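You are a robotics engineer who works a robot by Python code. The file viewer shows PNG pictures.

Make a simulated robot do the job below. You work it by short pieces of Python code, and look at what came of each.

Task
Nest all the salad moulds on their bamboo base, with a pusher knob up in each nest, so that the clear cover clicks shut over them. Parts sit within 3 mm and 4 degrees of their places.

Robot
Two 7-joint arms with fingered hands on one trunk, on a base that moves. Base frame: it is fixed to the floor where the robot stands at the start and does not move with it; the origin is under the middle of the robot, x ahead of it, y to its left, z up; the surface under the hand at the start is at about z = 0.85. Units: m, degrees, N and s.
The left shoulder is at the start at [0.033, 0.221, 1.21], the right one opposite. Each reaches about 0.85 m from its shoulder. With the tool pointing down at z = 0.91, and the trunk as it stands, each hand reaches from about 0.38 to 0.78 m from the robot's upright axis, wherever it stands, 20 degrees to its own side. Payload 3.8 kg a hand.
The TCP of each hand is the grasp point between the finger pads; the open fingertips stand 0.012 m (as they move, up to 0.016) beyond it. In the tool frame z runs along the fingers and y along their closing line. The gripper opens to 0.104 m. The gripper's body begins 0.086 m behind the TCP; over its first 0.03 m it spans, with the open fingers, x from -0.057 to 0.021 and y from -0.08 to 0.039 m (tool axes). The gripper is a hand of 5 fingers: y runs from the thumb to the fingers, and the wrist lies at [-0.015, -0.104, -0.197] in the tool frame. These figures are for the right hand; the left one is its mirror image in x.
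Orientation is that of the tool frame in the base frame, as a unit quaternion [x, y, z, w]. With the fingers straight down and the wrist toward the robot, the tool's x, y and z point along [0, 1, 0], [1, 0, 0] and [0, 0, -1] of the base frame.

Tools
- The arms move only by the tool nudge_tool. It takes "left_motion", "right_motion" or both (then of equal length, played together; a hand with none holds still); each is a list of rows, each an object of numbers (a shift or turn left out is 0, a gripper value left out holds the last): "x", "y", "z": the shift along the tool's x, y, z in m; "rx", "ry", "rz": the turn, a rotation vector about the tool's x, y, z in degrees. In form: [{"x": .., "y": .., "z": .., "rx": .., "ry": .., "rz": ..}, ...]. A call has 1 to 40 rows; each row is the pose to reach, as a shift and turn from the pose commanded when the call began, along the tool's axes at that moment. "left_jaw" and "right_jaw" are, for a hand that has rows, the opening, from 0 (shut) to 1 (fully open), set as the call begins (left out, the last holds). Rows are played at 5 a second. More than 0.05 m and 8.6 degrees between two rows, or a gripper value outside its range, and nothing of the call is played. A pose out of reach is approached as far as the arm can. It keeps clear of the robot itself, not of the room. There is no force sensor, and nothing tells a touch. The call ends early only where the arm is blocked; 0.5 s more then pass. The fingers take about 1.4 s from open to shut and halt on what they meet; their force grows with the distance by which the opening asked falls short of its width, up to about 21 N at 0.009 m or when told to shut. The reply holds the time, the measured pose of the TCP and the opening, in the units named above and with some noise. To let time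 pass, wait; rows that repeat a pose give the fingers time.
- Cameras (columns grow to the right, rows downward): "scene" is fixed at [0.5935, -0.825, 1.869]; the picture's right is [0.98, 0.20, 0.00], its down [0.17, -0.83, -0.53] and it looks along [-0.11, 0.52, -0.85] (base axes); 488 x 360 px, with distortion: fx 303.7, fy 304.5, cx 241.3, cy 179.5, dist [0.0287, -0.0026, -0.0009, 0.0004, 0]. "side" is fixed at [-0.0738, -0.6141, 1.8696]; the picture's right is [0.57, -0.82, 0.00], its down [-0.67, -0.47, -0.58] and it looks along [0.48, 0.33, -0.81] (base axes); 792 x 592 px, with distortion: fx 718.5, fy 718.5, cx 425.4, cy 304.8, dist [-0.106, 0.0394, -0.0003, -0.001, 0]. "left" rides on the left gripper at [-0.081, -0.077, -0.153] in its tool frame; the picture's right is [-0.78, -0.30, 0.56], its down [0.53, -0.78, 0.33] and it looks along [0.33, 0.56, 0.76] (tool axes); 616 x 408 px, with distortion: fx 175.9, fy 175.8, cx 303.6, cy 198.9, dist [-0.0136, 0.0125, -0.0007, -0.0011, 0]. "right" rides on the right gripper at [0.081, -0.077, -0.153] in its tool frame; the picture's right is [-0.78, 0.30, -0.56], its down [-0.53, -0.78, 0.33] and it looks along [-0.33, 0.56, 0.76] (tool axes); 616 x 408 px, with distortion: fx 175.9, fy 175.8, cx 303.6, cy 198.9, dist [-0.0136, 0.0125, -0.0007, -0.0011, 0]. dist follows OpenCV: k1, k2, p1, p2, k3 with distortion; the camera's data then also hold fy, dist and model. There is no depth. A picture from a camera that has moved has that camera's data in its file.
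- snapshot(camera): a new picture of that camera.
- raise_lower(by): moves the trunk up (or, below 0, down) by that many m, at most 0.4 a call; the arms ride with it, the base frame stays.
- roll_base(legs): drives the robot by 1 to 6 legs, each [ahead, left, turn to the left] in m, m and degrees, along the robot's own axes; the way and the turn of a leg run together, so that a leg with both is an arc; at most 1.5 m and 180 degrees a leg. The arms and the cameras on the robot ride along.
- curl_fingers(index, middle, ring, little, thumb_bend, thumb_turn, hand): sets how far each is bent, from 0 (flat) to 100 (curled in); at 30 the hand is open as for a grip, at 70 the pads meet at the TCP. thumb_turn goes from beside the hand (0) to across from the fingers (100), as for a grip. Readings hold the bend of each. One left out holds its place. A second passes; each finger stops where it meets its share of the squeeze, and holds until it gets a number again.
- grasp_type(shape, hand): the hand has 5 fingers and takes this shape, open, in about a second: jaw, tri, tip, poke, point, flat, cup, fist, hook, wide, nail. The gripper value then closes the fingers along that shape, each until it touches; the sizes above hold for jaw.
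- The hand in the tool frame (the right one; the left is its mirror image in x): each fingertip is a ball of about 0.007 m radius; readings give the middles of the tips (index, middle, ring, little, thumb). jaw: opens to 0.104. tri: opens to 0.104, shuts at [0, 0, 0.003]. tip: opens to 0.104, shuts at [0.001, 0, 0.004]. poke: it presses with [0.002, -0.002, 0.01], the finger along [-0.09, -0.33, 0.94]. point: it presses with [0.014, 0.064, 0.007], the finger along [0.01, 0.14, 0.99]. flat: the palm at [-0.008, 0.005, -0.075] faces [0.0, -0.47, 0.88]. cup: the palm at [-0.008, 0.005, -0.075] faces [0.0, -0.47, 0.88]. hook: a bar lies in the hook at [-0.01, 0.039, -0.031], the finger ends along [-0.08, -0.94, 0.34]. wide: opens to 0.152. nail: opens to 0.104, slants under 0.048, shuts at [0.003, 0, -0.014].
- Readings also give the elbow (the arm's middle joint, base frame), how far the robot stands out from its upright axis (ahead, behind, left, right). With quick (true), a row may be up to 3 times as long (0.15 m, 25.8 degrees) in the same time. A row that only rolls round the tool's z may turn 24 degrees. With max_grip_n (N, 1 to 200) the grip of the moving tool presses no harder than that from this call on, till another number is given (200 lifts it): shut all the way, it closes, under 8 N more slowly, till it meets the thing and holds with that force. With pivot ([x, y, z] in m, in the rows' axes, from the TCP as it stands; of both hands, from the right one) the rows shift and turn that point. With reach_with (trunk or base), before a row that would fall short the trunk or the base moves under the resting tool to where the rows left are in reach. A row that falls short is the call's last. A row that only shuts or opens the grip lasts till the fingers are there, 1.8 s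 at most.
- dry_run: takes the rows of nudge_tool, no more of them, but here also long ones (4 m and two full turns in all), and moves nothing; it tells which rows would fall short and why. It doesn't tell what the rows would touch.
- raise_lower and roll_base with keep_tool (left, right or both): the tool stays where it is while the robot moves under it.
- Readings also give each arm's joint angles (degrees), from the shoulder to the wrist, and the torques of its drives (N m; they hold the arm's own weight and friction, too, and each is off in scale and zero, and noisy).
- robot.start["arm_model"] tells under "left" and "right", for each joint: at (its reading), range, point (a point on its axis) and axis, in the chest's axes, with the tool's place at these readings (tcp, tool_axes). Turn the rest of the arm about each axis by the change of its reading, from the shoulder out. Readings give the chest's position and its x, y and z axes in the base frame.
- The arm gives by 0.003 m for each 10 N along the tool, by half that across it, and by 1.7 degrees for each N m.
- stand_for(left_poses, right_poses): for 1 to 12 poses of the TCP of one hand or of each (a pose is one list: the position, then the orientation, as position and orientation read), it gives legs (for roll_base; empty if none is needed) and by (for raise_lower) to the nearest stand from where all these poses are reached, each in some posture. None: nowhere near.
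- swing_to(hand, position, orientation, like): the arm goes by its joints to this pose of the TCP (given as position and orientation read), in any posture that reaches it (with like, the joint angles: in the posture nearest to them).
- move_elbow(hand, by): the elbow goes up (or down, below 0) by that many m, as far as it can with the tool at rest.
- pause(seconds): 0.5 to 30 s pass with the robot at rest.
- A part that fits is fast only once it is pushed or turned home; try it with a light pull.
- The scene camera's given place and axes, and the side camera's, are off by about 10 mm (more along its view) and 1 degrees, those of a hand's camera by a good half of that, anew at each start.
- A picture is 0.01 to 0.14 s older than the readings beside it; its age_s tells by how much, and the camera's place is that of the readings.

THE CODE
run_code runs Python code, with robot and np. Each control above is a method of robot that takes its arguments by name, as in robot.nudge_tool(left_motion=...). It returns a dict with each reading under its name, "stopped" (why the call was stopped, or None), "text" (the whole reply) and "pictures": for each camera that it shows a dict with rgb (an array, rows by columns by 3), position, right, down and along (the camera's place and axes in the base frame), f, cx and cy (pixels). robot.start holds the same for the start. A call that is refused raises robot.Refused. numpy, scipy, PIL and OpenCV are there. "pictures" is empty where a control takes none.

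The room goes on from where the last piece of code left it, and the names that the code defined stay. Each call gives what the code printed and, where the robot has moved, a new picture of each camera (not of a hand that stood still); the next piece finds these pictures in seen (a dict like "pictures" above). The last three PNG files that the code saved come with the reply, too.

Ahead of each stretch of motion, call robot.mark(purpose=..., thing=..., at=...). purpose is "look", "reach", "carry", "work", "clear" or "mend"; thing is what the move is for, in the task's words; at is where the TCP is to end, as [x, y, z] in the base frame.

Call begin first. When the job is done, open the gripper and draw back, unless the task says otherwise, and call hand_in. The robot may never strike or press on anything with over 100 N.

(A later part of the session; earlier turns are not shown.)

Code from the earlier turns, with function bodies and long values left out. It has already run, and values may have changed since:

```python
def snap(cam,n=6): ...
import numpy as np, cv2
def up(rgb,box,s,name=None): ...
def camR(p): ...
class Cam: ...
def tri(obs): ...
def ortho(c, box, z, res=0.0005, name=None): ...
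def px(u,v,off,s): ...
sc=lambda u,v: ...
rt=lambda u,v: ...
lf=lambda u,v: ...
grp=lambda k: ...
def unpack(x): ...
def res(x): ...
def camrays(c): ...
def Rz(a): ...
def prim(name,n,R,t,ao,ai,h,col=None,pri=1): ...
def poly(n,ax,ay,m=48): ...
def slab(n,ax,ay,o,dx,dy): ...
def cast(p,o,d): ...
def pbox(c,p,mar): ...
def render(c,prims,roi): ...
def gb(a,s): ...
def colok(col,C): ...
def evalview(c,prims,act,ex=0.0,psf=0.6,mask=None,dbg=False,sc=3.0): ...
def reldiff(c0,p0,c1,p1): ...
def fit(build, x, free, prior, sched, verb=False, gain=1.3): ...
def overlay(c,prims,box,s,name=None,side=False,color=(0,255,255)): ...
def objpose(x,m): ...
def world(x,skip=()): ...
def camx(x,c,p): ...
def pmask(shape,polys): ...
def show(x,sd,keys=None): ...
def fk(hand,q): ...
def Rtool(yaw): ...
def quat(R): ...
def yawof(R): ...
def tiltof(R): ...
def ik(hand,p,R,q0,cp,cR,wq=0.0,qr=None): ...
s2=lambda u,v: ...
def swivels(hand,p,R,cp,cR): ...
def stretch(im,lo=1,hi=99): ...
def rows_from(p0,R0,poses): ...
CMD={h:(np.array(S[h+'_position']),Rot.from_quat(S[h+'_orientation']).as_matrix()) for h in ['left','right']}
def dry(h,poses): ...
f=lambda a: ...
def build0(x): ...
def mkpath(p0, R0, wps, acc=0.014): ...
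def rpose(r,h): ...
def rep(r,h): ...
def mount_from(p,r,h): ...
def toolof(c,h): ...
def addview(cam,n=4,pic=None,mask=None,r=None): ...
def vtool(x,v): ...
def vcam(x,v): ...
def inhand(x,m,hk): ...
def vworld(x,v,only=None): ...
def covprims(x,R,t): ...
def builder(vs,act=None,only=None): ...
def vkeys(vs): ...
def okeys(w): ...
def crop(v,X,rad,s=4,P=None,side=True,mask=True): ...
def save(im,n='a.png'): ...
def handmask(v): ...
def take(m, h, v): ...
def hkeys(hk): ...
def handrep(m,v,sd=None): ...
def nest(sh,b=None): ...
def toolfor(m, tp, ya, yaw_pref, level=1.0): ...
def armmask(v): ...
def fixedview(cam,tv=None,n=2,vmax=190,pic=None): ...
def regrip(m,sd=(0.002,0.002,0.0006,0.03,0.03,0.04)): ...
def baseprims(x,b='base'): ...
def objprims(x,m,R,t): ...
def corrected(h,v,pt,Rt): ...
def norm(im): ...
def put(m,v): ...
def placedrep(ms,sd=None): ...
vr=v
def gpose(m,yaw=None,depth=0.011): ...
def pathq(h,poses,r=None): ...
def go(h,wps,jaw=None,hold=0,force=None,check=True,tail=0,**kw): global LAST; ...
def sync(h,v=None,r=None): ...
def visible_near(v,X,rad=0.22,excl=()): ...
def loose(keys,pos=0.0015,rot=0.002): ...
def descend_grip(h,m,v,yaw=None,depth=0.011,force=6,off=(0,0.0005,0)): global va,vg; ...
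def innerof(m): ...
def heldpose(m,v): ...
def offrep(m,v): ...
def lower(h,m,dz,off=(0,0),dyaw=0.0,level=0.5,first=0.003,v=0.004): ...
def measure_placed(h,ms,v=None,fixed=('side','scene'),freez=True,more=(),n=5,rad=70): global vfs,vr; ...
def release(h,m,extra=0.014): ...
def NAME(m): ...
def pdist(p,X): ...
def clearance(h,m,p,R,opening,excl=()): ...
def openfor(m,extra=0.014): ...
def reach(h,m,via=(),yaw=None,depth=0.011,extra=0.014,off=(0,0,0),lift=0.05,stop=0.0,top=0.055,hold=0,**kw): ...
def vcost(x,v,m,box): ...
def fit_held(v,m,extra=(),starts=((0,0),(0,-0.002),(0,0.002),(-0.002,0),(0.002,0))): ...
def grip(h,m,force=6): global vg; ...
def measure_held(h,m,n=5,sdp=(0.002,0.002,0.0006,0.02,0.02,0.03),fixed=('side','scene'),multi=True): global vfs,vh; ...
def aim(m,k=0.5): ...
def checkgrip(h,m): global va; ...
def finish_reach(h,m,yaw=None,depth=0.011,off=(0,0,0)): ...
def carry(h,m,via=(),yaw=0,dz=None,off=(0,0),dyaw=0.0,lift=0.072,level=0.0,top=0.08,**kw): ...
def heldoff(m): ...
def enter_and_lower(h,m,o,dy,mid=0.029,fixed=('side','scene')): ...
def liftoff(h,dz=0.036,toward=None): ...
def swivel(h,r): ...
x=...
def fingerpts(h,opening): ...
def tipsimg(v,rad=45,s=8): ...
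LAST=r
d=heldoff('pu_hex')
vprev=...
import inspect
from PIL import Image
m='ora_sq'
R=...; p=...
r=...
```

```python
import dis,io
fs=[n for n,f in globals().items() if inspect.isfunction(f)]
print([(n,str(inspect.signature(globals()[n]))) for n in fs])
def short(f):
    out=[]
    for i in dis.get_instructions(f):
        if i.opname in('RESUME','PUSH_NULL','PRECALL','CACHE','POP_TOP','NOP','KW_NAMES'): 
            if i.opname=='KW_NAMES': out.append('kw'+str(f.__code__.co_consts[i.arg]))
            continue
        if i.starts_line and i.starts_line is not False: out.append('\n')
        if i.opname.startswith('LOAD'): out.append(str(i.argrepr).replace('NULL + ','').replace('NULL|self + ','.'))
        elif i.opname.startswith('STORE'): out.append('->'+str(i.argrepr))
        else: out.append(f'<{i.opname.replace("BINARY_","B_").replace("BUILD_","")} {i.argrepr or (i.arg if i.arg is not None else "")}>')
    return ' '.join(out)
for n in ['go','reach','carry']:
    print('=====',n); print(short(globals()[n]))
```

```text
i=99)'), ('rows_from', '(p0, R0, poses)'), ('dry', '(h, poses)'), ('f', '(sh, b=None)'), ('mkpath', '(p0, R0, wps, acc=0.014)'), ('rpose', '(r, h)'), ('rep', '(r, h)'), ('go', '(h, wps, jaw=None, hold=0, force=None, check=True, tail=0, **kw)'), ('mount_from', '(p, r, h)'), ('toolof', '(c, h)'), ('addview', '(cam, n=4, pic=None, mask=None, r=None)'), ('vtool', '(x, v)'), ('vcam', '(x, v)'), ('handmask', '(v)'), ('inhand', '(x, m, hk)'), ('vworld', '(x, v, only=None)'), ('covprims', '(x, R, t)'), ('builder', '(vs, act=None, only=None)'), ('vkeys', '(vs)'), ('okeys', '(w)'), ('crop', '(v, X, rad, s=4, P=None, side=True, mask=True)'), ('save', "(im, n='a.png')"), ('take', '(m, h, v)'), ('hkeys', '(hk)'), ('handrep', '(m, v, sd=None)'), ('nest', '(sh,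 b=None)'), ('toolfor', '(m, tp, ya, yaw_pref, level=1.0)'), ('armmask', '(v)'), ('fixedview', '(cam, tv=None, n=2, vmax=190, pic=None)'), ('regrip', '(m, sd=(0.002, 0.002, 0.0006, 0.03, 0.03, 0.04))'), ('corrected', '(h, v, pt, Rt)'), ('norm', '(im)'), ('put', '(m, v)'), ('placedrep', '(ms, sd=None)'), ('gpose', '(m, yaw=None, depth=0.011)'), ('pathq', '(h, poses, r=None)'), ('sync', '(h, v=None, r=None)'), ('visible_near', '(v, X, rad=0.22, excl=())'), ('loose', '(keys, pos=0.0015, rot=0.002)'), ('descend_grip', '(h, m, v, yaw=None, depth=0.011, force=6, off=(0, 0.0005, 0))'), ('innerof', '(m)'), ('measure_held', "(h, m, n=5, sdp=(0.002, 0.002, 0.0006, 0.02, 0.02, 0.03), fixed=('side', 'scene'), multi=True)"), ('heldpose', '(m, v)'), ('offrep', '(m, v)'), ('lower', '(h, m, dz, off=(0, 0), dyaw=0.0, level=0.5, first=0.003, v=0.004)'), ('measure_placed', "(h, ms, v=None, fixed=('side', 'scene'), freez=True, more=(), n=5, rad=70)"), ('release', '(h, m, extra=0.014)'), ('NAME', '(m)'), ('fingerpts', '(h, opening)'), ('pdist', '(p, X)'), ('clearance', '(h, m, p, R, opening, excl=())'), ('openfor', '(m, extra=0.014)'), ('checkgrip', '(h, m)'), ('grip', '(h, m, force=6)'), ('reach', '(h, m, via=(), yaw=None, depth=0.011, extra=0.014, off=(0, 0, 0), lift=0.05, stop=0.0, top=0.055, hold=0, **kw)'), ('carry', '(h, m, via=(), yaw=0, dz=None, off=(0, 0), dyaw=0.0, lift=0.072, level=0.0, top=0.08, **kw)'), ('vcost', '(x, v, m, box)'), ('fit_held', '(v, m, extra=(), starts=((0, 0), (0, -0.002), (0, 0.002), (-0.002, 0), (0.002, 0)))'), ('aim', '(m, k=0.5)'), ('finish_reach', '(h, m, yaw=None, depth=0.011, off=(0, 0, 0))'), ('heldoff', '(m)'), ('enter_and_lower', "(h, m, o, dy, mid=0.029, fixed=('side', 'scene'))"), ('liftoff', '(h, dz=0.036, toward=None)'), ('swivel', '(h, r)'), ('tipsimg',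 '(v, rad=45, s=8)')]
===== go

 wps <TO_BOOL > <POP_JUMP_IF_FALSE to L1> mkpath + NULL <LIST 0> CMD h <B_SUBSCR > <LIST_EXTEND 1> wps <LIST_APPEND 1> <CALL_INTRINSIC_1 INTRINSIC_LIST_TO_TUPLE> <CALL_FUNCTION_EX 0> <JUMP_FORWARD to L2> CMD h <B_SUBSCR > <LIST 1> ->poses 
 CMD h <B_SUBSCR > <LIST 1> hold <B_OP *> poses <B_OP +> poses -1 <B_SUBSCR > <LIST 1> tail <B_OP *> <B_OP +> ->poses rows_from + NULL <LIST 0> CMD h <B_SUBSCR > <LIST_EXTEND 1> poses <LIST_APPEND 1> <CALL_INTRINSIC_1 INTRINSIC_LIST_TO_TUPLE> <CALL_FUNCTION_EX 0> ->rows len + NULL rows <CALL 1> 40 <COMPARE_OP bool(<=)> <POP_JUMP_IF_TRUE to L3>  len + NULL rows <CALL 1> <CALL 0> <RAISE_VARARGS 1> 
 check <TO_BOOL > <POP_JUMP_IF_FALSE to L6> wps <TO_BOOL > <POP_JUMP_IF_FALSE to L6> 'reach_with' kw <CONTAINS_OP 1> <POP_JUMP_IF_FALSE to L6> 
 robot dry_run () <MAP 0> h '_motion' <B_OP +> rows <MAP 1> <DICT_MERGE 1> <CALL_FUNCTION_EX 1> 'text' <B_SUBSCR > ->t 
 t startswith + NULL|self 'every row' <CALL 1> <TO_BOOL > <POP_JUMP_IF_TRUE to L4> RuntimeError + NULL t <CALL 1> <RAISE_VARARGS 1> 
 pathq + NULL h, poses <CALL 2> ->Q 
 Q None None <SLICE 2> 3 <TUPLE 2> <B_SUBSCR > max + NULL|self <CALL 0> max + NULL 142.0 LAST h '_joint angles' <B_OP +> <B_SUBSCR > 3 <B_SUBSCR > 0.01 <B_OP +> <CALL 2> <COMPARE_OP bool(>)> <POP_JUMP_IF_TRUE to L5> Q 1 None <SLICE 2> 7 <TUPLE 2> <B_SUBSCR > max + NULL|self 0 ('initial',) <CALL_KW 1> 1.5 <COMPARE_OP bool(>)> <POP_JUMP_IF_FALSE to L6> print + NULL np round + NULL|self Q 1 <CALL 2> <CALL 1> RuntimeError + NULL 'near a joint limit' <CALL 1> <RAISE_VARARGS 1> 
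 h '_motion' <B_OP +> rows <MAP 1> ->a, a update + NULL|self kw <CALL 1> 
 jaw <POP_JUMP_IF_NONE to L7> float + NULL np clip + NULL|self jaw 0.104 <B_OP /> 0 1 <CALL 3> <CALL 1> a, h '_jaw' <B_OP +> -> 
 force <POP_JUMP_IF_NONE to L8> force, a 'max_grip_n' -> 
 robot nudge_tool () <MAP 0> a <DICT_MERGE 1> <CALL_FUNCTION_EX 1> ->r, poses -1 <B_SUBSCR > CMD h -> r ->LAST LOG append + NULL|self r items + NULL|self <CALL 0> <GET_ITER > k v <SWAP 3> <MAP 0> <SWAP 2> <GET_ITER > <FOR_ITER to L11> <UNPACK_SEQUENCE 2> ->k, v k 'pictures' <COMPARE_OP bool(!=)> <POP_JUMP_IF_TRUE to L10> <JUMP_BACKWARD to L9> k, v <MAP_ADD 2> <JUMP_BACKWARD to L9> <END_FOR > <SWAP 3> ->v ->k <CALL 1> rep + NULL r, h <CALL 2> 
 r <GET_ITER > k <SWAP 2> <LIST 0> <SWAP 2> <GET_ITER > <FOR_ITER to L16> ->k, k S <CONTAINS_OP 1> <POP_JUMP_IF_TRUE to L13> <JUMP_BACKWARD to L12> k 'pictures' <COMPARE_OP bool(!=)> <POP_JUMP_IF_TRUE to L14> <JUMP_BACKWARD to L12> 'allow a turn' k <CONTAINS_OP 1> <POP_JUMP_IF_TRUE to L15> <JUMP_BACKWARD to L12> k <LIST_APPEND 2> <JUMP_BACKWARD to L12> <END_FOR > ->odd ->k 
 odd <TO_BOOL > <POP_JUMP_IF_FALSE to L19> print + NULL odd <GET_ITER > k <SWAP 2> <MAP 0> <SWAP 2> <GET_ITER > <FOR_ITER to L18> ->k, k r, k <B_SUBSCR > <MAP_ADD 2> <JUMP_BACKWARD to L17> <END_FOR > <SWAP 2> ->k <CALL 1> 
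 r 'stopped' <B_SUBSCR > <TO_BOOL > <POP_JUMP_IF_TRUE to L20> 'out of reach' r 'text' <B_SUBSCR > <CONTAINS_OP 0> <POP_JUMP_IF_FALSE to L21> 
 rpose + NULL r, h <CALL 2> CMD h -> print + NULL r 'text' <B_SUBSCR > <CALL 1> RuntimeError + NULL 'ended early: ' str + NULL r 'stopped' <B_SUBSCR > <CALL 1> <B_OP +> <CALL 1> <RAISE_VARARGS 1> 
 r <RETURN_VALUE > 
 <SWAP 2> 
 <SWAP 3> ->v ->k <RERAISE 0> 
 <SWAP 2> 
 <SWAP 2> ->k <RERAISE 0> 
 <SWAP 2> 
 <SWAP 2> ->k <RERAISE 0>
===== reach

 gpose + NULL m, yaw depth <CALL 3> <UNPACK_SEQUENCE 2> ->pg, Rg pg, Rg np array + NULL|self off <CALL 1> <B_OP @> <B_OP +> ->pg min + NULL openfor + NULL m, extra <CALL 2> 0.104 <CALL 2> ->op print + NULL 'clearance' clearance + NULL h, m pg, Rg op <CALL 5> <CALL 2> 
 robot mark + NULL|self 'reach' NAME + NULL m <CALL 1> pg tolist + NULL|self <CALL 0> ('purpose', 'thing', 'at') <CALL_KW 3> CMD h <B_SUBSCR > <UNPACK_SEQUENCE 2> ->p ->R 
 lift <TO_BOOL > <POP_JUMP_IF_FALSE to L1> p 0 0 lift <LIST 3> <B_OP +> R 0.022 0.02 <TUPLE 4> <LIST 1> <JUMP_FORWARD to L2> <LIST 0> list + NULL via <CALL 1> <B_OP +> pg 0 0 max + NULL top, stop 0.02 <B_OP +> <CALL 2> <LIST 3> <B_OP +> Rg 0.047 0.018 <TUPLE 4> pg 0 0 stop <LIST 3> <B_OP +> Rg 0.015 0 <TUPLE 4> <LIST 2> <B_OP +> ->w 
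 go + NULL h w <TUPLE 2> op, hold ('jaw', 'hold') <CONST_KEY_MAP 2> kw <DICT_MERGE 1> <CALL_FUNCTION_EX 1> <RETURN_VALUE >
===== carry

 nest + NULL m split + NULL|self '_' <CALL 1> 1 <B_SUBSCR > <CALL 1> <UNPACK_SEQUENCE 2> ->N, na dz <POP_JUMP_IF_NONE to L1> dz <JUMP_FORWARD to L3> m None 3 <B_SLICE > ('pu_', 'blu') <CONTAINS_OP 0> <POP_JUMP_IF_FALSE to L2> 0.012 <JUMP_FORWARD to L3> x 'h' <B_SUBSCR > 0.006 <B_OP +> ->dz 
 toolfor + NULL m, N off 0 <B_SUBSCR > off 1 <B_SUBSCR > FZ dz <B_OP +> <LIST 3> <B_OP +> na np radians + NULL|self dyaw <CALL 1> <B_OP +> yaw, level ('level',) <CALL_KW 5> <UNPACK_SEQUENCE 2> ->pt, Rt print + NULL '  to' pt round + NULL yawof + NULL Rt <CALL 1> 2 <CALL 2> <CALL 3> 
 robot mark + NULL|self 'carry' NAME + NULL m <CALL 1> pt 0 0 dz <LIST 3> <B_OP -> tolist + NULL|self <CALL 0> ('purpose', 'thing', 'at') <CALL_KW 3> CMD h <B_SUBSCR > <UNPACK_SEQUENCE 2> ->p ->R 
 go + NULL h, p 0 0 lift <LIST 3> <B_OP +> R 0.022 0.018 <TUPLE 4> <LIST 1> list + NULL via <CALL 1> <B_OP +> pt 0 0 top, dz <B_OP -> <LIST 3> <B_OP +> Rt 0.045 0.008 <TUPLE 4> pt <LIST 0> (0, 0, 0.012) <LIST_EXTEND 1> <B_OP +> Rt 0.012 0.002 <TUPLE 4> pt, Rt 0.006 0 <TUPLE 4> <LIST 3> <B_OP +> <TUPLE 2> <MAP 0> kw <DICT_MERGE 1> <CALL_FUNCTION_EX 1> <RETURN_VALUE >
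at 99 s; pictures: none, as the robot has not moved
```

```python
h='left';m='ora_sq'
print(short(pathq)); print(short(toolfor)); print(short(gpose)); print(short(fingerpts)); print(short(clearance))
print([ (j['range']) for j in robot.start['arm_model']['left']['joints']] if 'joints' in robot.start['arm_model']['left'] else robot.start['arm_model']['left'])
print(LAST['left_joint angles'])
def plan_reach(h,m,yaw,via=(),lift=0.05,top=0.055,stop=0):
    pg,Rg=gpose(m,yaw)
    p,R=CMD[h]
    w=([(p+[0,0,lift],R,0.022,0.02)] if lift else [])+list(via)+[(pg+[0,0,max(top,stop+0.02)],Rg,0.047,0.018),(pg+[0,0,stop],Rg,0.015,0)]
    return mkpath(p,R,w)
for yaw in (96.3,6.3):
    P=plan_reach(h,m,yaw)
    print(len(P)); print(dry(h,P))
    print(np.round(pathq(h,P),0))
```

```text
r <COPY 1> <TO_BOOL > <POP_JUMP_IF_TRUE to L1> LAST ->r np array + NULL|self r 'chest position' <B_SUBSCR > <CALL 1> ->cp np array + NULL|self r 'chest axes' <B_SUBSCR > <CALL 1> T ->cR np array + NULL|self r, h '_joint angles' <B_OP +> <B_SUBSCR > float <CALL 2> ->q <LIST 0> ->Q 
 poses <GET_ITER > <FOR_ITER to L3> <UNPACK_SEQUENCE 2> ->p, R 
 ik + NULL h, p R, q cp, cR <CALL 6> <UNPACK_SEQUENCE 3> ->q, n ->pj, Q append + NULL|self np r_ q, n 1000 <B_OP *> pj 3 <B_SUBSCR > <TUPLE 3> <B_SUBSCR > <CALL 1> <JUMP_BACKWARD to L2> 
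 <END_FOR > 
 np array + NULL|self Q <CALL 1> <RETURN_VALUE >

 WHERE m <B_SUBSCR > ->hk inhand + NULL x m, hk <CALL 3> <UNPACK_SEQUENCE 2> ->Ro, to Rtool + NULL yaw_pref <CALL 1> Ro <B_OP @> ->Rw np arctan2 + NULL|self Rw (1, 0) <B_SUBSCR > Rw (0, 0) <B_SUBSCR > <CALL 2> ->a 
 np pi 2 <B_OP /> np pi 3 <B_OP /> np pi ('sq', 'hex', 'cov') <CONST_KEY_MAP 3> get + NULL|self m split + NULL|self '_' <CALL 1> -1 <B_SUBSCR > <CALL 1> ->per 
 per <POP_JUMP_IF_NOT_NONE to L1> 0 <JUMP_FORWARD to L2> ya, a <B_OP -> per 2 <B_OP /> <B_OP +> per <B_OP %> per 2 <B_OP /> <B_OP -> ->da 
 Rz + NULL da <CALL 1> Rtool + NULL yaw_pref <CALL 1> <B_OP @> ->Rt, Rt Ro <B_OP @> None None <SLICE 2> 2 <TUPLE 2> <B_SUBSCR > ->z np cross + NULL|self z <LIST 0> (0, 0, 1.0) <LIST_EXTEND 1> <CALL 2> ->w Rot from_rotvec + NULL|self w, level <B_OP *> <CALL 1> as_matrix + NULL|self <CALL 0> Rt <B_OP @> ->Rt 
 np array + NULL|self tp <CALL 1> Rt, to <B_OP @> <B_OP -> Rt <TUPLE 2> <RETURN_VALUE >

 objpose + NULL x WHERE m <B_SUBSCR > <CALL 2> <UNPACK_SEQUENCE 2> ->R, t yaw <POP_JUMP_IF_NOT_NONE to L1> np degrees + NULL|self x WHERE m <B_SUBSCR > '.a' <B_OP +> <B_SUBSCR > <CALL 1> <JUMP_FORWARD to L2> yaw ->yw 
 np array + NULL|self t 0 <B_SUBSCR > t 1 <B_SUBSCR > t 2 <B_SUBSCR > m startswith + NULL|self 'pu' <CALL 1> <TO_BOOL > <POP_JUMP_IF_FALSE to L3> x 'kh' <B_SUBSCR > <JUMP_FORWARD to L4> x 'h' <B_SUBSCR > <B_OP +> depth <B_OP -> 0.0035 <B_OP +> <LIST 3> <CALL 1> Rtool + NULL yw <CALL 1> <TUPLE 2> <RETURN_VALUE >

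 h 'right' <COMPARE_OP bool(==)> <POP_JUMP_IF_FALSE to L1> 1 <JUMP_FORWARD to L2> -1 ->sg, opening 2 <B_OP /> 0.007 <B_OP +> ->t <LIST 0> ->P, t 0.025 <B_OP -> ->e 
 ((0.009, 0), (-0.0085, 0.003)) <GET_ITER > <FOR_ITER to L6> <UNPACK_SEQUENCE 2> ->xx, ex 
 np array + NULL|self t 0.0035 <LIST 2> <CALL 1> ->A, A 0.013 0.22 e <B_OP *> <B_OP -> ex 2 <B_OP /> <B_OP +> -0.006 0.25 e <B_OP *> <B_OP -> <LIST 2> <B_OP +> ->B np array + NULL|self 0.05 0.38 e <B_OP *> <B_OP +> ex <B_OP +> -0.022 0.35 e <B_OP *> <B_OP -> <LIST 2> <CALL 1> ->C 
 np linspace + NULL|self 0 1 4 <CALL 3> <GET_ITER > <FOR_ITER to L5> ->s, P append + NULL|self xx, sg <B_OP *> <LIST 1> A, B A <B_OP -> s <B_OP *> <B_OP +> <LIST_EXTEND 1> 0.007 0.0005 s <B_OP *> <B_OP +> <LIST_APPEND 1> <CALL_INTRINSIC_1 INTRINSIC_LIST_TO_TUPLE> <CALL 1> P append + NULL|self xx, sg <B_OP *> <LIST 1> B, C B <B_OP -> s <B_OP *> <B_OP +> <LIST_EXTEND 1> 0.0075 0.001 s <B_OP *> <B_OP +> <LIST_APPEND 1> <CALL_INTRINSIC_1 INTRINSIC_LIST_TO_TUPLE> <CALL 1> <JUMP_BACKWARD to L4> <END_FOR > <JUMP_BACKWARD to L3> 
 <END_FOR > 
 np linspace + NULL|self 0 1 5 <CALL 3> <GET_ITER > <FOR_ITER to L8> ->s, P append + NULL|self 0 t <UNARY_NEGATIVE > 0.001 <B_OP -> 0.007 s <B_OP *> <B_OP -> 0.003 0.02 s <B_OP *> <B_OP -> 0.007 0.004 s <B_OP *> <B_OP +> <TUPLE 4> <CALL 1> <JUMP_BACKWARD to L7> <END_FOR > 
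 np array + NULL|self P <CALL 1> <RETURN_VALUE >

 <MAKE_CELL m> <MAKE_CELL excl> <MAKE_CELL F> <MAKE_CELL X> 
 fingerpts + NULL h, opening <CALL 2> ->F F None None <SLICE 2> None 3 <SLICE 2> <TUPLE 2> <B_SUBSCR > R T <B_OP @> p <B_OP +> ->X vworld + NULL x dict + NULL WHERE items + NULL|self <CALL 0> <GET_ITER > k w <SWAP 3> <MAP 0> <SWAP 2> <GET_ITER > <FOR_ITER to L4> <UNPACK_SEQUENCE 2> ->k, w k, w <TO_BOOL > <POP_JUMP_IF_FALSE to L2> '#' w <CONTAINS_OP 0> <POP_JUMP_IF_FALSE to L2> None <JUMP_FORWARD to L3> w <MAP_ADD 2> <JUMP_BACKWARD to L1> <END_FOR > <SWAP 3> ->w ->k None ('where', 'cam') <CALL_KW 2> <CALL 2> ->P 
 WHERE 'cov' <B_SUBSCR > 'cov' <COMPARE_OP bool(==)> <POP_JUMP_IF_FALSE to L5> P append + NULL|self prim + NULL 'cover' 4 Rz + NULL x 'cov.a' <B_SUBSCR > <CALL 1> x 'cov.x' <B_SUBSCR > x 'cov.y' <B_SUBSCR > x 'zt' <B_SUBSCR > <LIST 3> (0.06, 0.168) 0 x 'hz' <B_SUBSCR > <CALL 7> <CALL 1> 
 sorted + NULL F X excl m <TUPLE 4> <code object <genexpr> at 0x7f85ca4ab9f0, file "<string>", line 4> <MAKE_FUNCTION > <SET_FUNCTION_ATTRIBUTE closure> P <GET_ITER > <CALL 0> <CALL 1> ->o 
 o None 3 <B_SLICE > <RETURN_VALUE > 
 <SWAP 2> 
 <SWAP 3> ->w ->k <RERAISE 0>
{'at': [43.61, 6.14, 0.31, 113.08, 6.78, -115.11, 2.35], 'range': [[-66.0, 170.0], [-23.0, 147.0], [-147.0, 147.0], [2.0, 144.0], [-164.0, 164.0], [-115.0, 115.0], [-172.0, 172.0]], 'point': [[0.0397, 0.1521, 0.0002], [0.0397, 0.2211, 0.0002], [0.0998, 0.2305, -0.0628], [0.2614, 0.2525, -0.1895], [0.3301, 0.2516, -0.1048], [0.4185, 0.2434, 0.0997], [0.455, 0.2434, 0.0585]], 'axis': [[0.0, -1.0, 0.0], [0.7239, 0.0, 0.6899], [-0.686, -0.107, 0.7197], [0.0777, -0.9942, -0.0737], [-0.3966, 0.037, -0.9172], [-0.0307, -0.9992, -0.027], [-0.6624, 0.0001, 0.7491]], 'slides': [False, False, False, False, False, False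, False], 'tcp': [0.5381, 0.2283, -0.0887], 'tool_axes': [[0.0, 1.0, -0.0002], [0.9969, 0.0, 0.0782], [0.0782, -0.0002, -0.9969]]}
[-25.0, 13.5, -15.7, 124.9, -1.5, -61.1, 11.3]
21
every row is in reach
left fingertips at the last pose, as now bent (base frame): [[0.492, 0.277, 0.879], [0.475, 0.275, 0.879], [0.462, 0.242, 0.938], [0.451, 0.238, 0.945], [0.489, 0.225, 0.879]]
[[-26.  14. -15. 127.  -1. -62.  11.   0.  -0.   0.   1.]
 [-25.  14. -15. 130.  -0. -66.  11.   0.  -0.   0.   1.]
 [-25.  13. -14. 133.  -1. -70.  12.   0.  -0.   0.   1.]
 [-24.  12. -11. 132.  -3. -71.  15.   0.  -0.   0.   1.]
 [-24.  10.  -8. 131.  -6. -71.  19.   0.  -0.   0.   1.]
 [-22.   7.  -5. 130.  -9. -73.  22.   0.  -0.   0.   1.]
 [-21.   6.  -3. 128. -11. -74.  26.   0.  -0.   0.   1.]
 [-18.   4.   0. 126. -14. -76.  29.   0.  -0.  -0.   1.]
 [-15.   2.   3. 123. -17. -77.  33.   0.  -0.  -0.   1.]
 [-12.   1.   5. 120. -20. -79.  36.   0.   0.  -0.   1.]
 [ -8.   0.   8. 117. -23. -80.  40.   0.   0.  -0.   1.]
 [ -4.  -0.  10. 112. -25. -82.  44.   0.   0.  -0.   1.]
 [  0.  -0.  13. 108. -28. -84.  48.   0.   0.  -0.   1.]
 [  5.   0.  15. 102. -31. -85.  52.   0.   0.  -0.   1.]
 [ 10.   1.  18.  96. -34. -86.  57.   0.   0.  -0.   1.]
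 [ 15.   2.  20.  90. -36. -88.  62.   0.   0.   0.   1.]
 [ 20.   4.  22.  83. -38. -88.  66.   0.   0.   0.   1.]
 [ 23.   5.  23.  76. -39. -87.  71.   0.   0.   0.   1.]
 [ 23.   5.  23.  73. -39. -84.  73.   0.   0.   0.   1.]
 [ 23.   5.  23.  70. -40. -82.  74.   0.   0.   0.   1.]
 [ 23.   5.  23.  69. -40. -81.  75.   0.   0.   0.   1.]]
15
every row is in reach
left fingertips at the last pose, as now bent (base frame): [[0.512, 0.244, 0.878], [0.51, 0.261, 0.879], [0.477, 0.275, 0.939], [0.473, 0.285, 0.946], [0.46, 0.248, 0.879]]
[[-26.  14. -15. 127.  -1. -62.  11.   0.  -0.   0.   1.]
 [-25.  14. -15. 130.  -0. -66.  11.   0.  -0.   0.   1.]
 [-24.  15. -13. 132.   2. -69.  10.   0.  -0.   0.   1.]
 [-23.  17.  -7. 131.   8. -69.   9.   0.  -0.   0.   1.]
 [-22.  20.  -1. 128.  14. -68.   7.   0.  -0.   0.   1.]
 [-20.  22.   4. 124.  20. -67.   5.   0.  -0.   0.   1.]
 [-18.  25.   9. 120.  25. -65.   3.   0.  -0.   0.   1.]
 [-15.  27.  12. 114.  29. -64.   1.   0.   0.   0.   1.]
 [-12.  30.  14. 107.  33. -63.  -2.   0.   0.   0.   1.]
 [ -8.  32.  16. 100.  37. -62.  -5.   0.   0.   0.   1.]
 [ -3.  34.  16.  92.  39. -60.  -8.   0.   0.   0.   1.]
 [ -1.  35.  15.  86.  40. -57. -11.   0.   0.   0.   1.]
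 [ -0.  34.  14.  83.  40. -55. -12.   0.   0.   0.   1.]
 [  0.  33.  14.  81.  40. -53. -13.   0.   0.   0.   1.]
 [  0.  33.  13.  79.  40. -52. -14.   0.   0.   0.   1.]]
at 99 s; pictures: scene, side
```

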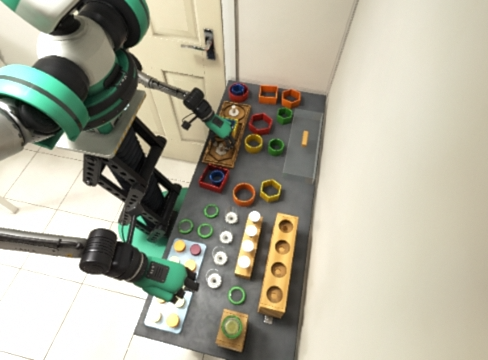

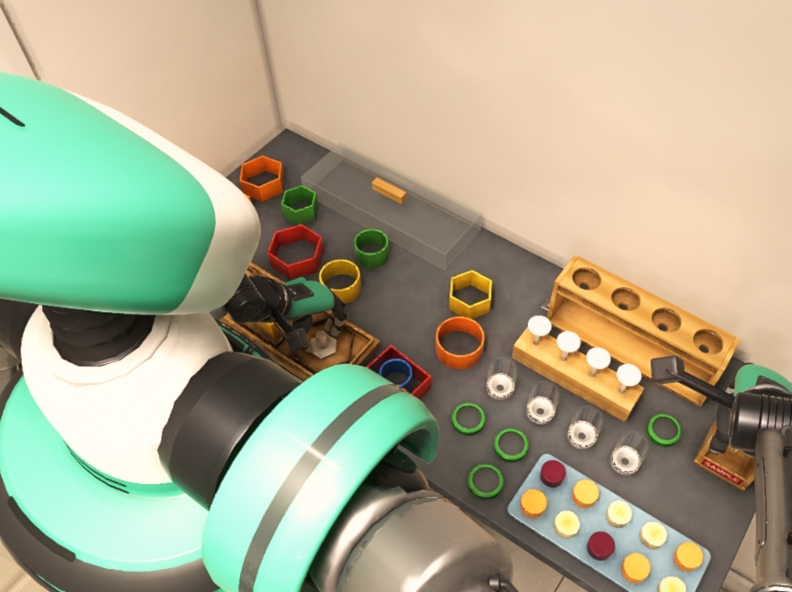

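```python
h='left';m='ora_sq'
r=reach(h,m,[],yaw=96.3,extra=0.02)
print(swivel(h,LAST))
to=checkgrip(h,m)
print(to)
```

```text
clearance [(54.4, 'gre_hex'), (59.4, 'ora_hex'), (62.7, 'red_hex')]
t=103.4 left stopped=None p=[0.4864 0.2512 0.8826] yaw=96.19 tilt=[ 0.35 -0.1 ] err_mm=[ 2.3 -0.4  0.9] err_deg=[ 0.35 -0.1  -0.11] w=0.0969 q=[20, 13, 12, 69, -29, -85, 82] elbow=[0.1674, 0.0507, 1.1007]
(8.8, 0.15)
  sync: actual-cmd mm [ 3.  -0.3  0.5] deg [ 0.32 -0.03  0.14]
  view shift [ 1.83 -0.97  0.45  0.04  0.02  0.03] obj shift [-0.01  0.48 -0.11] (2431, 8.2)
  in tool mm [ 4.4  1.4 32.4]
[0.0044 0.0014 0.0324]
at 103 s; pictures: scene, left, side
```

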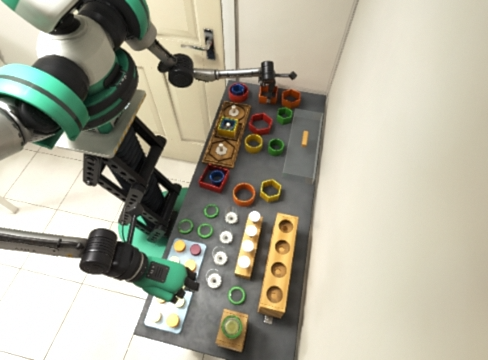

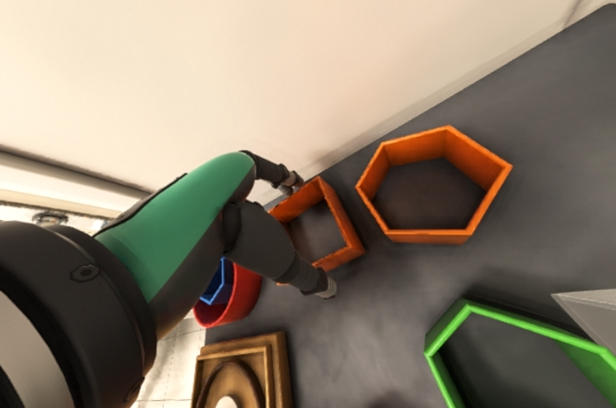

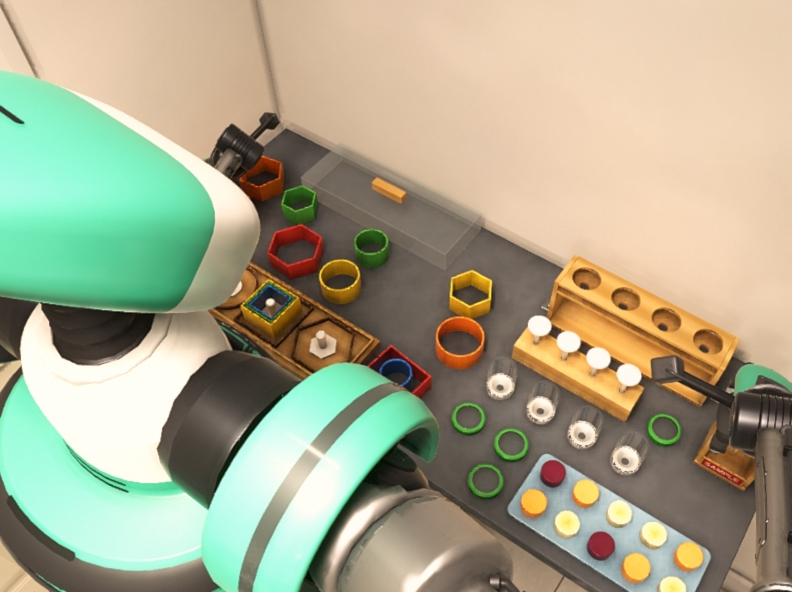

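```python
print(short(measure_placed))
try:
    measure_placed(None,['pu_hex'],more=[vprev])
except Exception as e:
    print('err',e)
print(short(aim)); print(short(enter_and_lower)); print(short(grip))
```

```text
ms 0 <B_SUBSCR > split + NULL|self '_' <CALL 1> 1 <B_SUBSCR > ->sh nest + NULL sh <CALL 1> <UNPACK_SEQUENCE 2> ->N, na <LIST 0> ->vs <LIST 0> ->keys 
 h <TO_BOOL > <POP_JUMP_IF_FALSE to L2> 
 v <COPY 1> <TO_BOOL > <POP_JUMP_IF_TRUE to L1> addview + NULL h, n <CALL 2> ->vr list + NULL ms <CALL 1> <LIST 0> ('base', 'lip', 'rib_sq', 'rib_cir', 'rib_hex') <LIST_EXTEND 1> <B_OP +> visible_near + NULL vr N 0.26 <CALL 3> <B_OP +> vr 'act' -> vs append + NULL|self vr <CALL 1> vkeys + NULL vr <LIST 1> <CALL 1> ->keys 
 fixed <GET_ITER > c <SWAP 2> <LIST 0> <SWAP 2> <GET_ITER > <FOR_ITER to L6> ->c fixedview + NULL c, h <TO_BOOL > <POP_JUMP_IF_FALSE to L4> vr <JUMP_FORWARD to L5> None <CALL 2> <LIST_APPEND 2> <JUMP_BACKWARD to L3> <END_FOR > <SWAP 2> ->c ->vfs 
 vfs <GET_ITER > <FOR_ITER to L8> ->w list + NULL ms <CALL 1> w 'act' -> <JUMP_BACKWARD to L7> <END_FOR > 
 <MAP 0> prior <DICT_UPDATE 1> loose + NULL keys <CALL 1> <DICT_UPDATE 1> ->pr 
 h <TO_BOOL > <POP_JUMP_IF_FALSE to L9> x update + NULL|self fit + NULL builder + NULL vr <LIST 1> <CALL 1> x keys, pr <LIST 0> (3, 3, 2, 2, 1.2, 1.2, 0.6, 0.6) <LIST_EXTEND 1> 1.5 ('gain',) <CALL_KW 6> 0 <B_SUBSCR > <CALL 1> 
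 ms <GET_ITER > <FOR_ITER to L15> ->m 
 WHERE m <B_SUBSCR > ->w, keys okeys + NULL w <CALL 1> <B_OP +> freez <TO_BOOL > <POP_JUMP_IF_FALSE to L11> w '.z' <B_OP +> <LIST 1> <JUMP_FORWARD to L12> <LIST 0> <B_OP +> ->keys FZ freez True <IS_OP 0> <POP_JUMP_IF_FALSE to L13> 0.0015 <JUMP_FORWARD to L14> freez <TUPLE 2> pr, w '.z' <B_OP +> -> <JUMP_BACKWARD to L10> 
 <END_FOR > 
 fit + NULL builder + NULL vs vfs <B_OP +> list + NULL more <CALL 1> <B_OP +> <CALL 1> x keys, pr 0.8 <LIST 1> 3 <B_OP *> 0 <LIST 1> 8 <B_OP *> <B_OP +> 1.5 ('gain',) <CALL_KW 6> <UNPACK_SEQUENCE 3> ->y ->sd ->info x update + NULL|self y <CALL 1> placedrep + NULL ms sd <CALL 2> print + NULL '  ' info <GET_ITER > i m <SWAP 3> <LIST 0> <SWAP 2> <GET_ITER > <FOR_ITER to L19> ->i ms <GET_ITER > m <SWAP 2> <LIST 0> <SWAP 2> <GET_ITER > <FOR_ITER to L18> ->m i get + NULL|self m <CALL 1> <LIST_APPEND 2> <JUMP_BACKWARD to L17> <END_FOR > <SWAP 2> ->m <LIST_APPEND 2> <JUMP_BACKWARD to L16> <END_FOR > <SWAP 3> ->m ->i <CALL 2> 
 save + NULL np vstack + NULL|self vs vfs <B_OP +> None 2 <B_SLICE > <GET_ITER > w <SWAP 2> <LIST 0> <SWAP 2> <GET_ITER > <FOR_ITER to L21> ->w crop + NULL w, N <LIST 0> (0, 0, 0.02) <LIST_EXTEND 1> <B_OP +> <LIST 2> (50, 7) (25, 14) ('side', 'scene') <CONST_KEY_MAP 2> get + NULL|self w 'cam' <B_SUBSCR > (70, 5) <CALL 2> <LIST_EXTEND 1> <CALL_INTRINSIC_1 INTRINSIC_LIST_TO_TUPLE> <CALL_FUNCTION_EX 0> <LIST_APPEND 2> <JUMP_BACKWARD to L20> <END_FOR > <SWAP 2> ->w <CALL 1> 'b.png' <CALL 2> <RETURN_CONST None> 
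 <SWAP 2> 
 <SWAP 2> ->c <RERAISE 0> 
 <SWAP 2> 
 <SWAP 2> ->m <RERAISE 0> 
 <SWAP 2> 
 <SWAP 3> ->m ->i <RERAISE 0> 
 <SWAP 2> 
 <SWAP 2> ->w <RERAISE 0>
  pu_hex off mm (-0.41, -0.34) z 0.90 yaw 2.42 sd [0.18 0.14 0.38]
   [[(252, 2.8)], [(130, 4.2)], [(220, 2.8)]]

 innerof + NULL m <CALL 1> ->i 
 i <TO_BOOL > <POP_JUMP_IF_TRUE to L1> <RETURN_CONST ((0, 0), 0.0)> 
 WHERE i -1 <B_SUBSCR > <B_SUBSCR > ->w nest + NULL m split + NULL|self '_' <CALL 1> 1 <B_SUBSCR > <CALL 1> <UNPACK_SEQUENCE 2> ->N, na 
 k x w '.x' <B_OP +> <B_SUBSCR > N 0 <B_SUBSCR > <B_OP -> <B_OP *> k x w '.y' <B_OP +> <B_SUBSCR > N 1 <B_SUBSCR > <B_OP -> <B_OP *> <TUPLE 2> 'cir' m <CONTAINS_OP 0> <POP_JUMP_IF_FALSE to L2> 0.0 <TUPLE 2> <RETURN_VALUE > k np degrees + NULL|self x w '.a' <B_OP +> <B_SUBSCR > na <B_OP -> <CALL 1> <B_OP *> <TUPLE 2> <RETURN_VALUE >

 x WHERE m <B_SUBSCR > '2' <B_OP +> <B_SUBSCR > ->z0 
 lower + NULL h, m mid, o dy 0.8 0.005 ('off', 'dyaw', 'level', 'v') <CALL_KW 7> measure_held + NULL h, m (0.001, 0.001, 0.002, 0.015, 0.015, 0.01) False 4 fixed ('sdp', 'multi', 'n', 'fixed') <CALL_KW 6> 
 heldoff + NULL m <CALL 1> ->d 
 abs + NULL x WHERE m <B_SUBSCR > '2' <B_OP +> <B_SUBSCR > z0 <B_OP -> <CALL 1> 0.0015 <COMPARE_OP bool(>)> <POP_JUMP_IF_TRUE to L1> d 2 <B_SUBSCR > mid 0.003 <B_OP +> <COMPARE_OP bool(>)> <POP_JUMP_IF_FALSE to L2> print + NULL 'did not enter freely' <CALL 1> <RETURN_CONST False> 
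 lower + NULL h, m 0.0 o, dy 0.5 ('off', 'dyaw', 'level') <CALL_KW 6> measure_held + NULL h, m (0.0007, 0.0007, 0.001, 0.01, 0.01, 0.01) False 4 fixed ('sdp', 'multi', 'n', 'fixed') <CALL_KW 6> <RETURN_CONST True>

 take + NULL m, h va <CALL 3> ->hk go + NULL h None 0 force ('jaw', 'force') <CALL_KW 4> ->r print + NULL '  ' r, h '_fingertips' <B_OP +> <B_SUBSCR > <CALL 2> 
 addview + NULL h 4 <CALL 2> ->vg va 'vmax' <B_SUBSCR > vg 'vmax' -> handmask + NULL vg <CALL 1> vg 'mask' -> va 'act' <B_SUBSCR > <GET_ITER > a <SWAP 2> <LIST 0> <SWAP 2> <GET_ITER > <FOR_ITER to L3> ->a, a m <COMPARE_OP bool(!=)> <POP_JUMP_IF_TRUE to L2> <JUMP_BACKWARD to L1> a <LIST_APPEND 2> <JUMP_BACKWARD to L1> <END_FOR > <SWAP 2> ->a vg 'act' -> vtool + NULL x va <CALL 2> 0 <B_SUBSCR > ->pg 
 range + NULL 6 <CALL 1> <GET_ITER > <FOR_ITER to L5> ->j x va 'id' <B_SUBSCR > str + NULL j <CALL 1> <B_OP +> <B_SUBSCR > x vg 'id' <B_SUBSCR > str + NULL j <CALL 1> <B_OP +> -> <JUMP_BACKWARD to L4> <END_FOR > 
 x update + NULL|self fit + NULL builder + NULL vg <LIST 1> <CALL 1> x vkeys + NULL vg <LIST 1> <CALL 1> <MAP 0> prior <DICT_UPDATE 1> vkeys + NULL vg <LIST 1> <CALL 1> <GET_ITER > k <SWAP 2> <MAP 0> <SWAP 2> <GET_ITER > <FOR_ITER to L9> ->k, k x k <B_SUBSCR > k -1 <B_SUBSCR > '012' <CONTAINS_OP 0> <POP_JUMP_IF_FALSE to L7> 0.0005 <JUMP_FORWARD to L8> 0.001 <TUPLE 2> <MAP_ADD 2> <JUMP_BACKWARD to L6> <END_FOR > <SWAP 2> ->k <DICT_UPDATE 1> 0.5 <LIST 1> 2 <B_OP *> 0 <LIST 1> 4 <B_OP *> <B_OP +> 1.5 ('gain',) <CALL_KW 6> 0 <B_SUBSCR > <CALL 1> 
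 fit_held + NULL vg m <CALL 2> handrep + NULL m vg <CALL 2> 
 save + NULL crop + NULL vg pg <LIST 0> (0, 0, -0.01) <LIST_EXTEND 1> <B_OP +> 70 5 <CALL 4> <CALL 1> <RETURN_CONST None> 
 <SWAP 2> 
 <SWAP 2> ->a <RERAISE 0> 
 <SWAP 2> 
 <SWAP 2> ->k <RERAISE 0>
at 103 s; pictures: b.png
```

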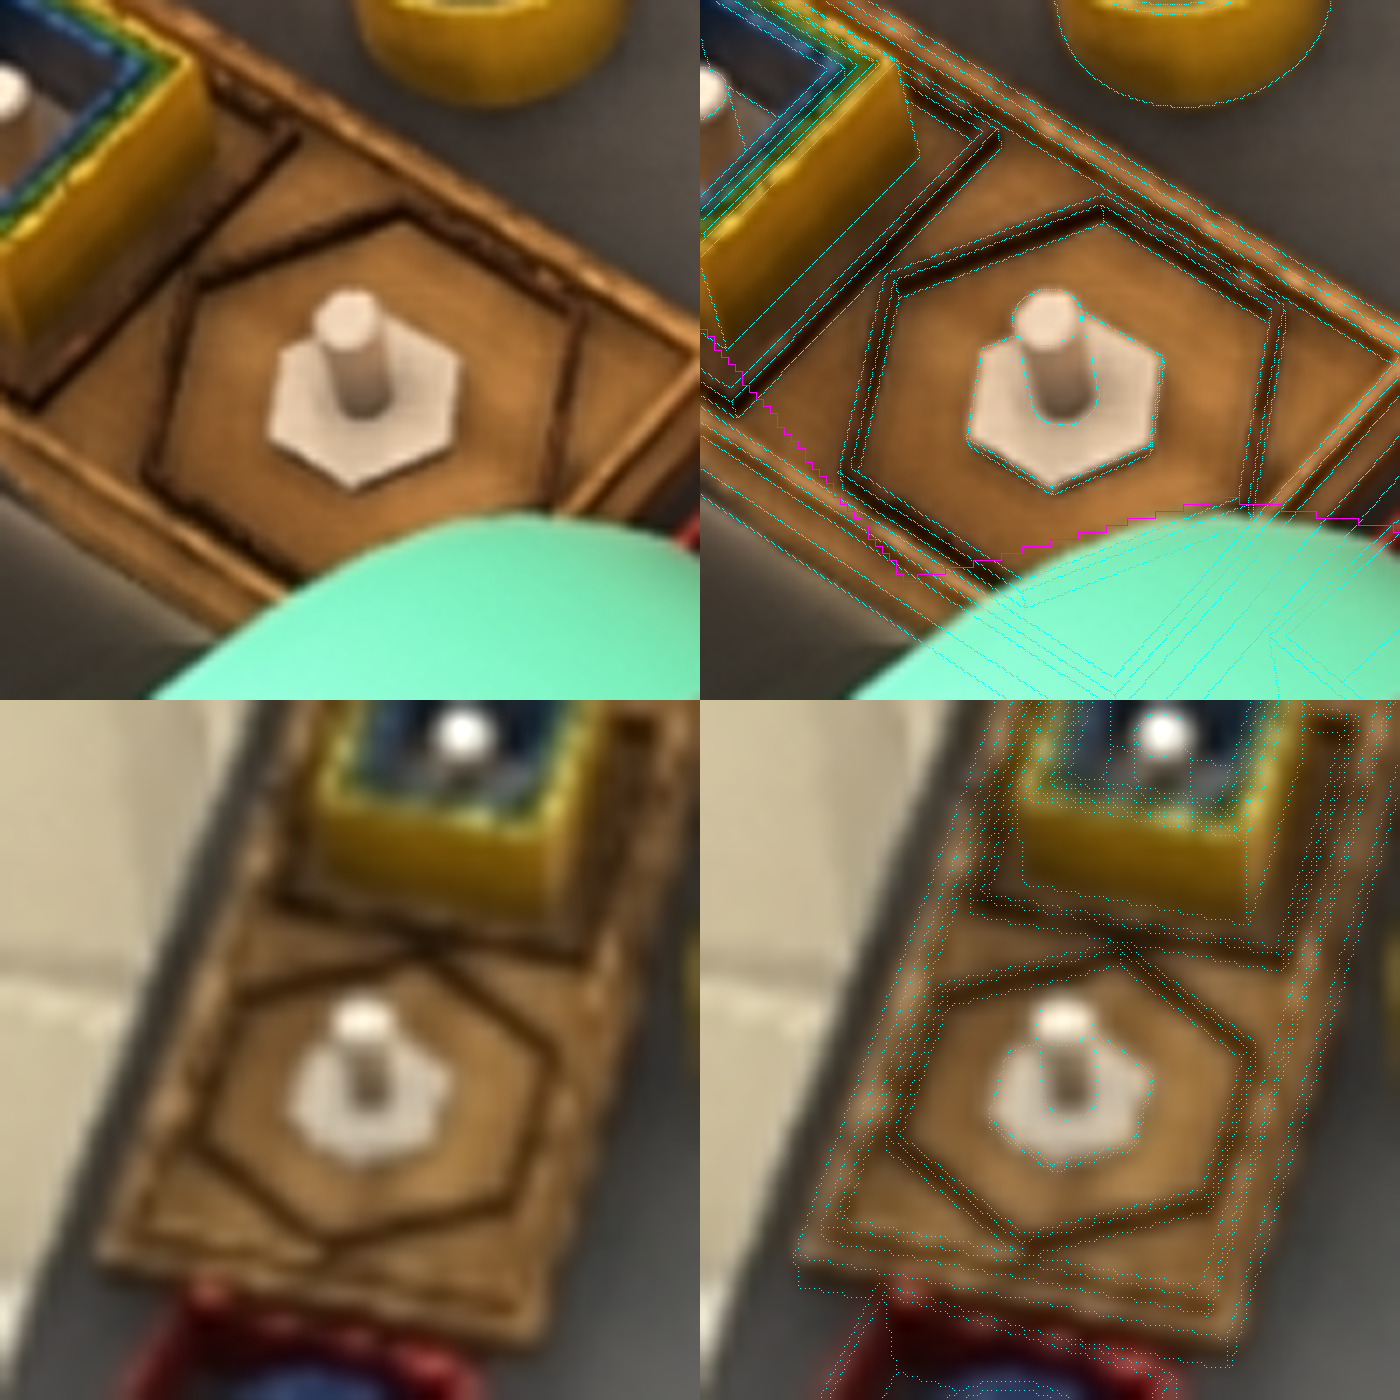

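```python
h='left';m='ora_sq'
grip(h,m,6)
```

```text
t=105.1 left stopped=None p=[0.4863 0.2511 0.8825] yaw=96.19 tilt=[ 0.35 -0.1 ] err_mm=[ 0.8 -0.3  0.2] err_deg=[ 0.27 -0.07  0.04] w=0.0753 q=[20, 13, 12, 69, -29, -85, 82] elbow=[0.1674, 0.0507, 1.1007]
   [[-0.0099, 0.0473, 0.0037], [0.0096, 0.0469, 0.0042], [0.0249, -0.0078, -0.0589], [0.0372, -0.0071, -0.0663], [-0.0006, -0.0449, 0.0022]]
  starts: cost [11, 339, 0, 10, 13, 78, 273, 13, 315] pick 2 spread mm [0.1 0.1]
ora_sq in hand mm [ 4.08  3.61 32.27] rot [ 0.47 -0.6  -0.57] | world [0.4841 0.2542 0.8507] yaw 6.51 lean(x,y) [-0.71  0.36]
at 105 s; pictures: scene, left, side, a.png
```

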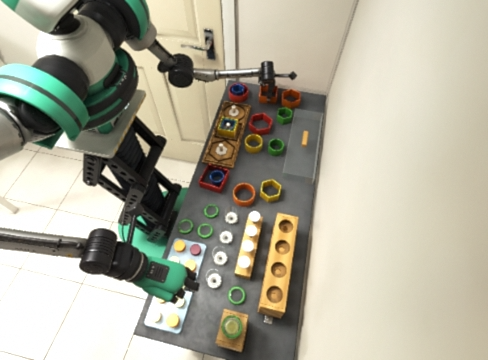

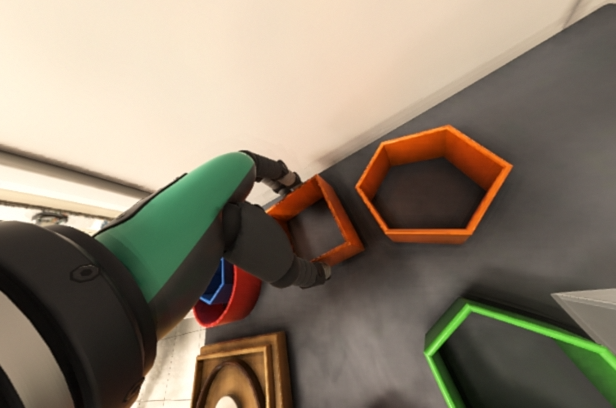

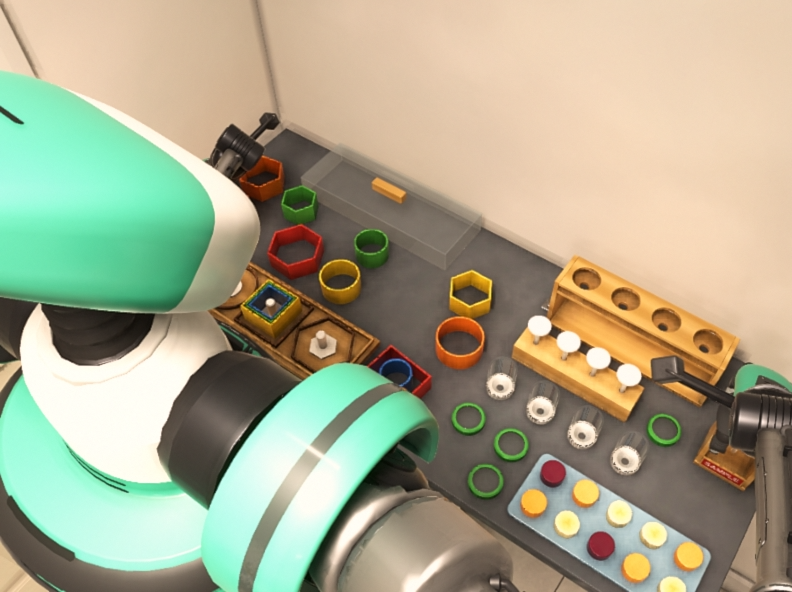

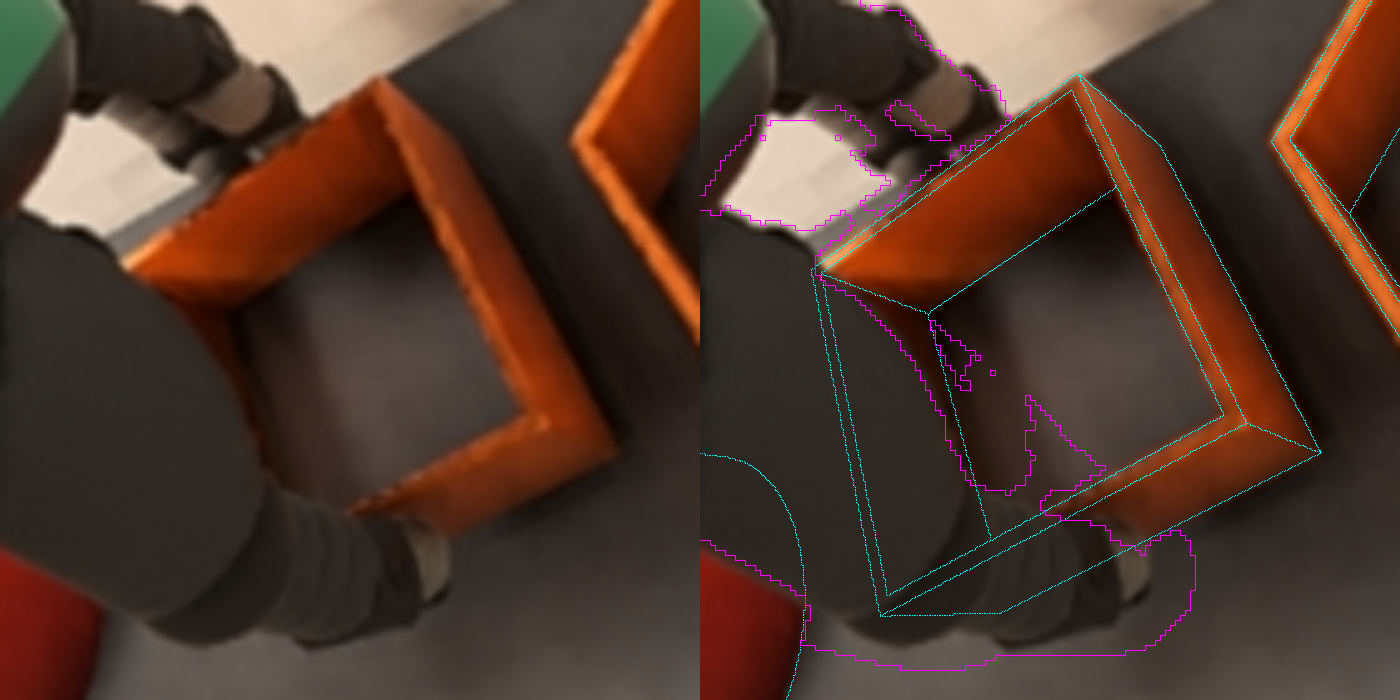

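```python
o,dy=aim(m,0.5); print(o,dy)
r=carry(h,m,[],yaw=0,off=o,dyaw=dy,lift=0.076,top=0.08)
print(swivel(h,LAST))
measure_held(h,m)
```

```text
(np.float64(-0.00030305292056229116), np.float64(0.00034731295203461717)) -0.11560753202073827
  to [0.3499 0.0011 0.9443] -1.17
t=109.9 left stopped=None p=[ 0.3502 -0.0007  0.9444] yaw=-1.14 tilt=[-0.24  0.25] err_mm=[ 0.3 -1.8  0.1] err_deg=[-0.24  0.25  0.04] w=0.0746 q=[-31, 28, -1, 134, 11, -64, 21] elbow=[-0.0658, 0.1166, 1.1212]
(34.6, 0.271)
  starts: cost [14, 10, 500, 14, 9, 445, 0, 701, 785] pick 6 spread mm [0.3 0.2]
hand only:  bottom off nest mm [-2.6  -0.49 45.66] yaw -0.20 lean [-0.86  1.61]
ora_sq in hand mm [ 3.46  3.02 31.83] rot [-0.92 -1.46 -0.47] | world [0.3512 0.0042 0.913 ] yaw -90.90 lean(x,y) [-0.41  1.61] sd [0.14 0.25 0.29 0.27 0.17 0.15]
  bottom off nest mm [-2.67 -0.53 45.72] yaw -0.09 lean [-0.41  1.61]
  view shift [-0.89  1.33  0.16  0.08 -0.01  0.06] [(2428, 4.3), (1269, 5.4), (484, 16.1)]
  sync: actual-cmd mm [-1.4 -0.1  0.5] deg [-0.21  0.09  0.11]
at 110 s; pictures: scene, left, side, a.png
```

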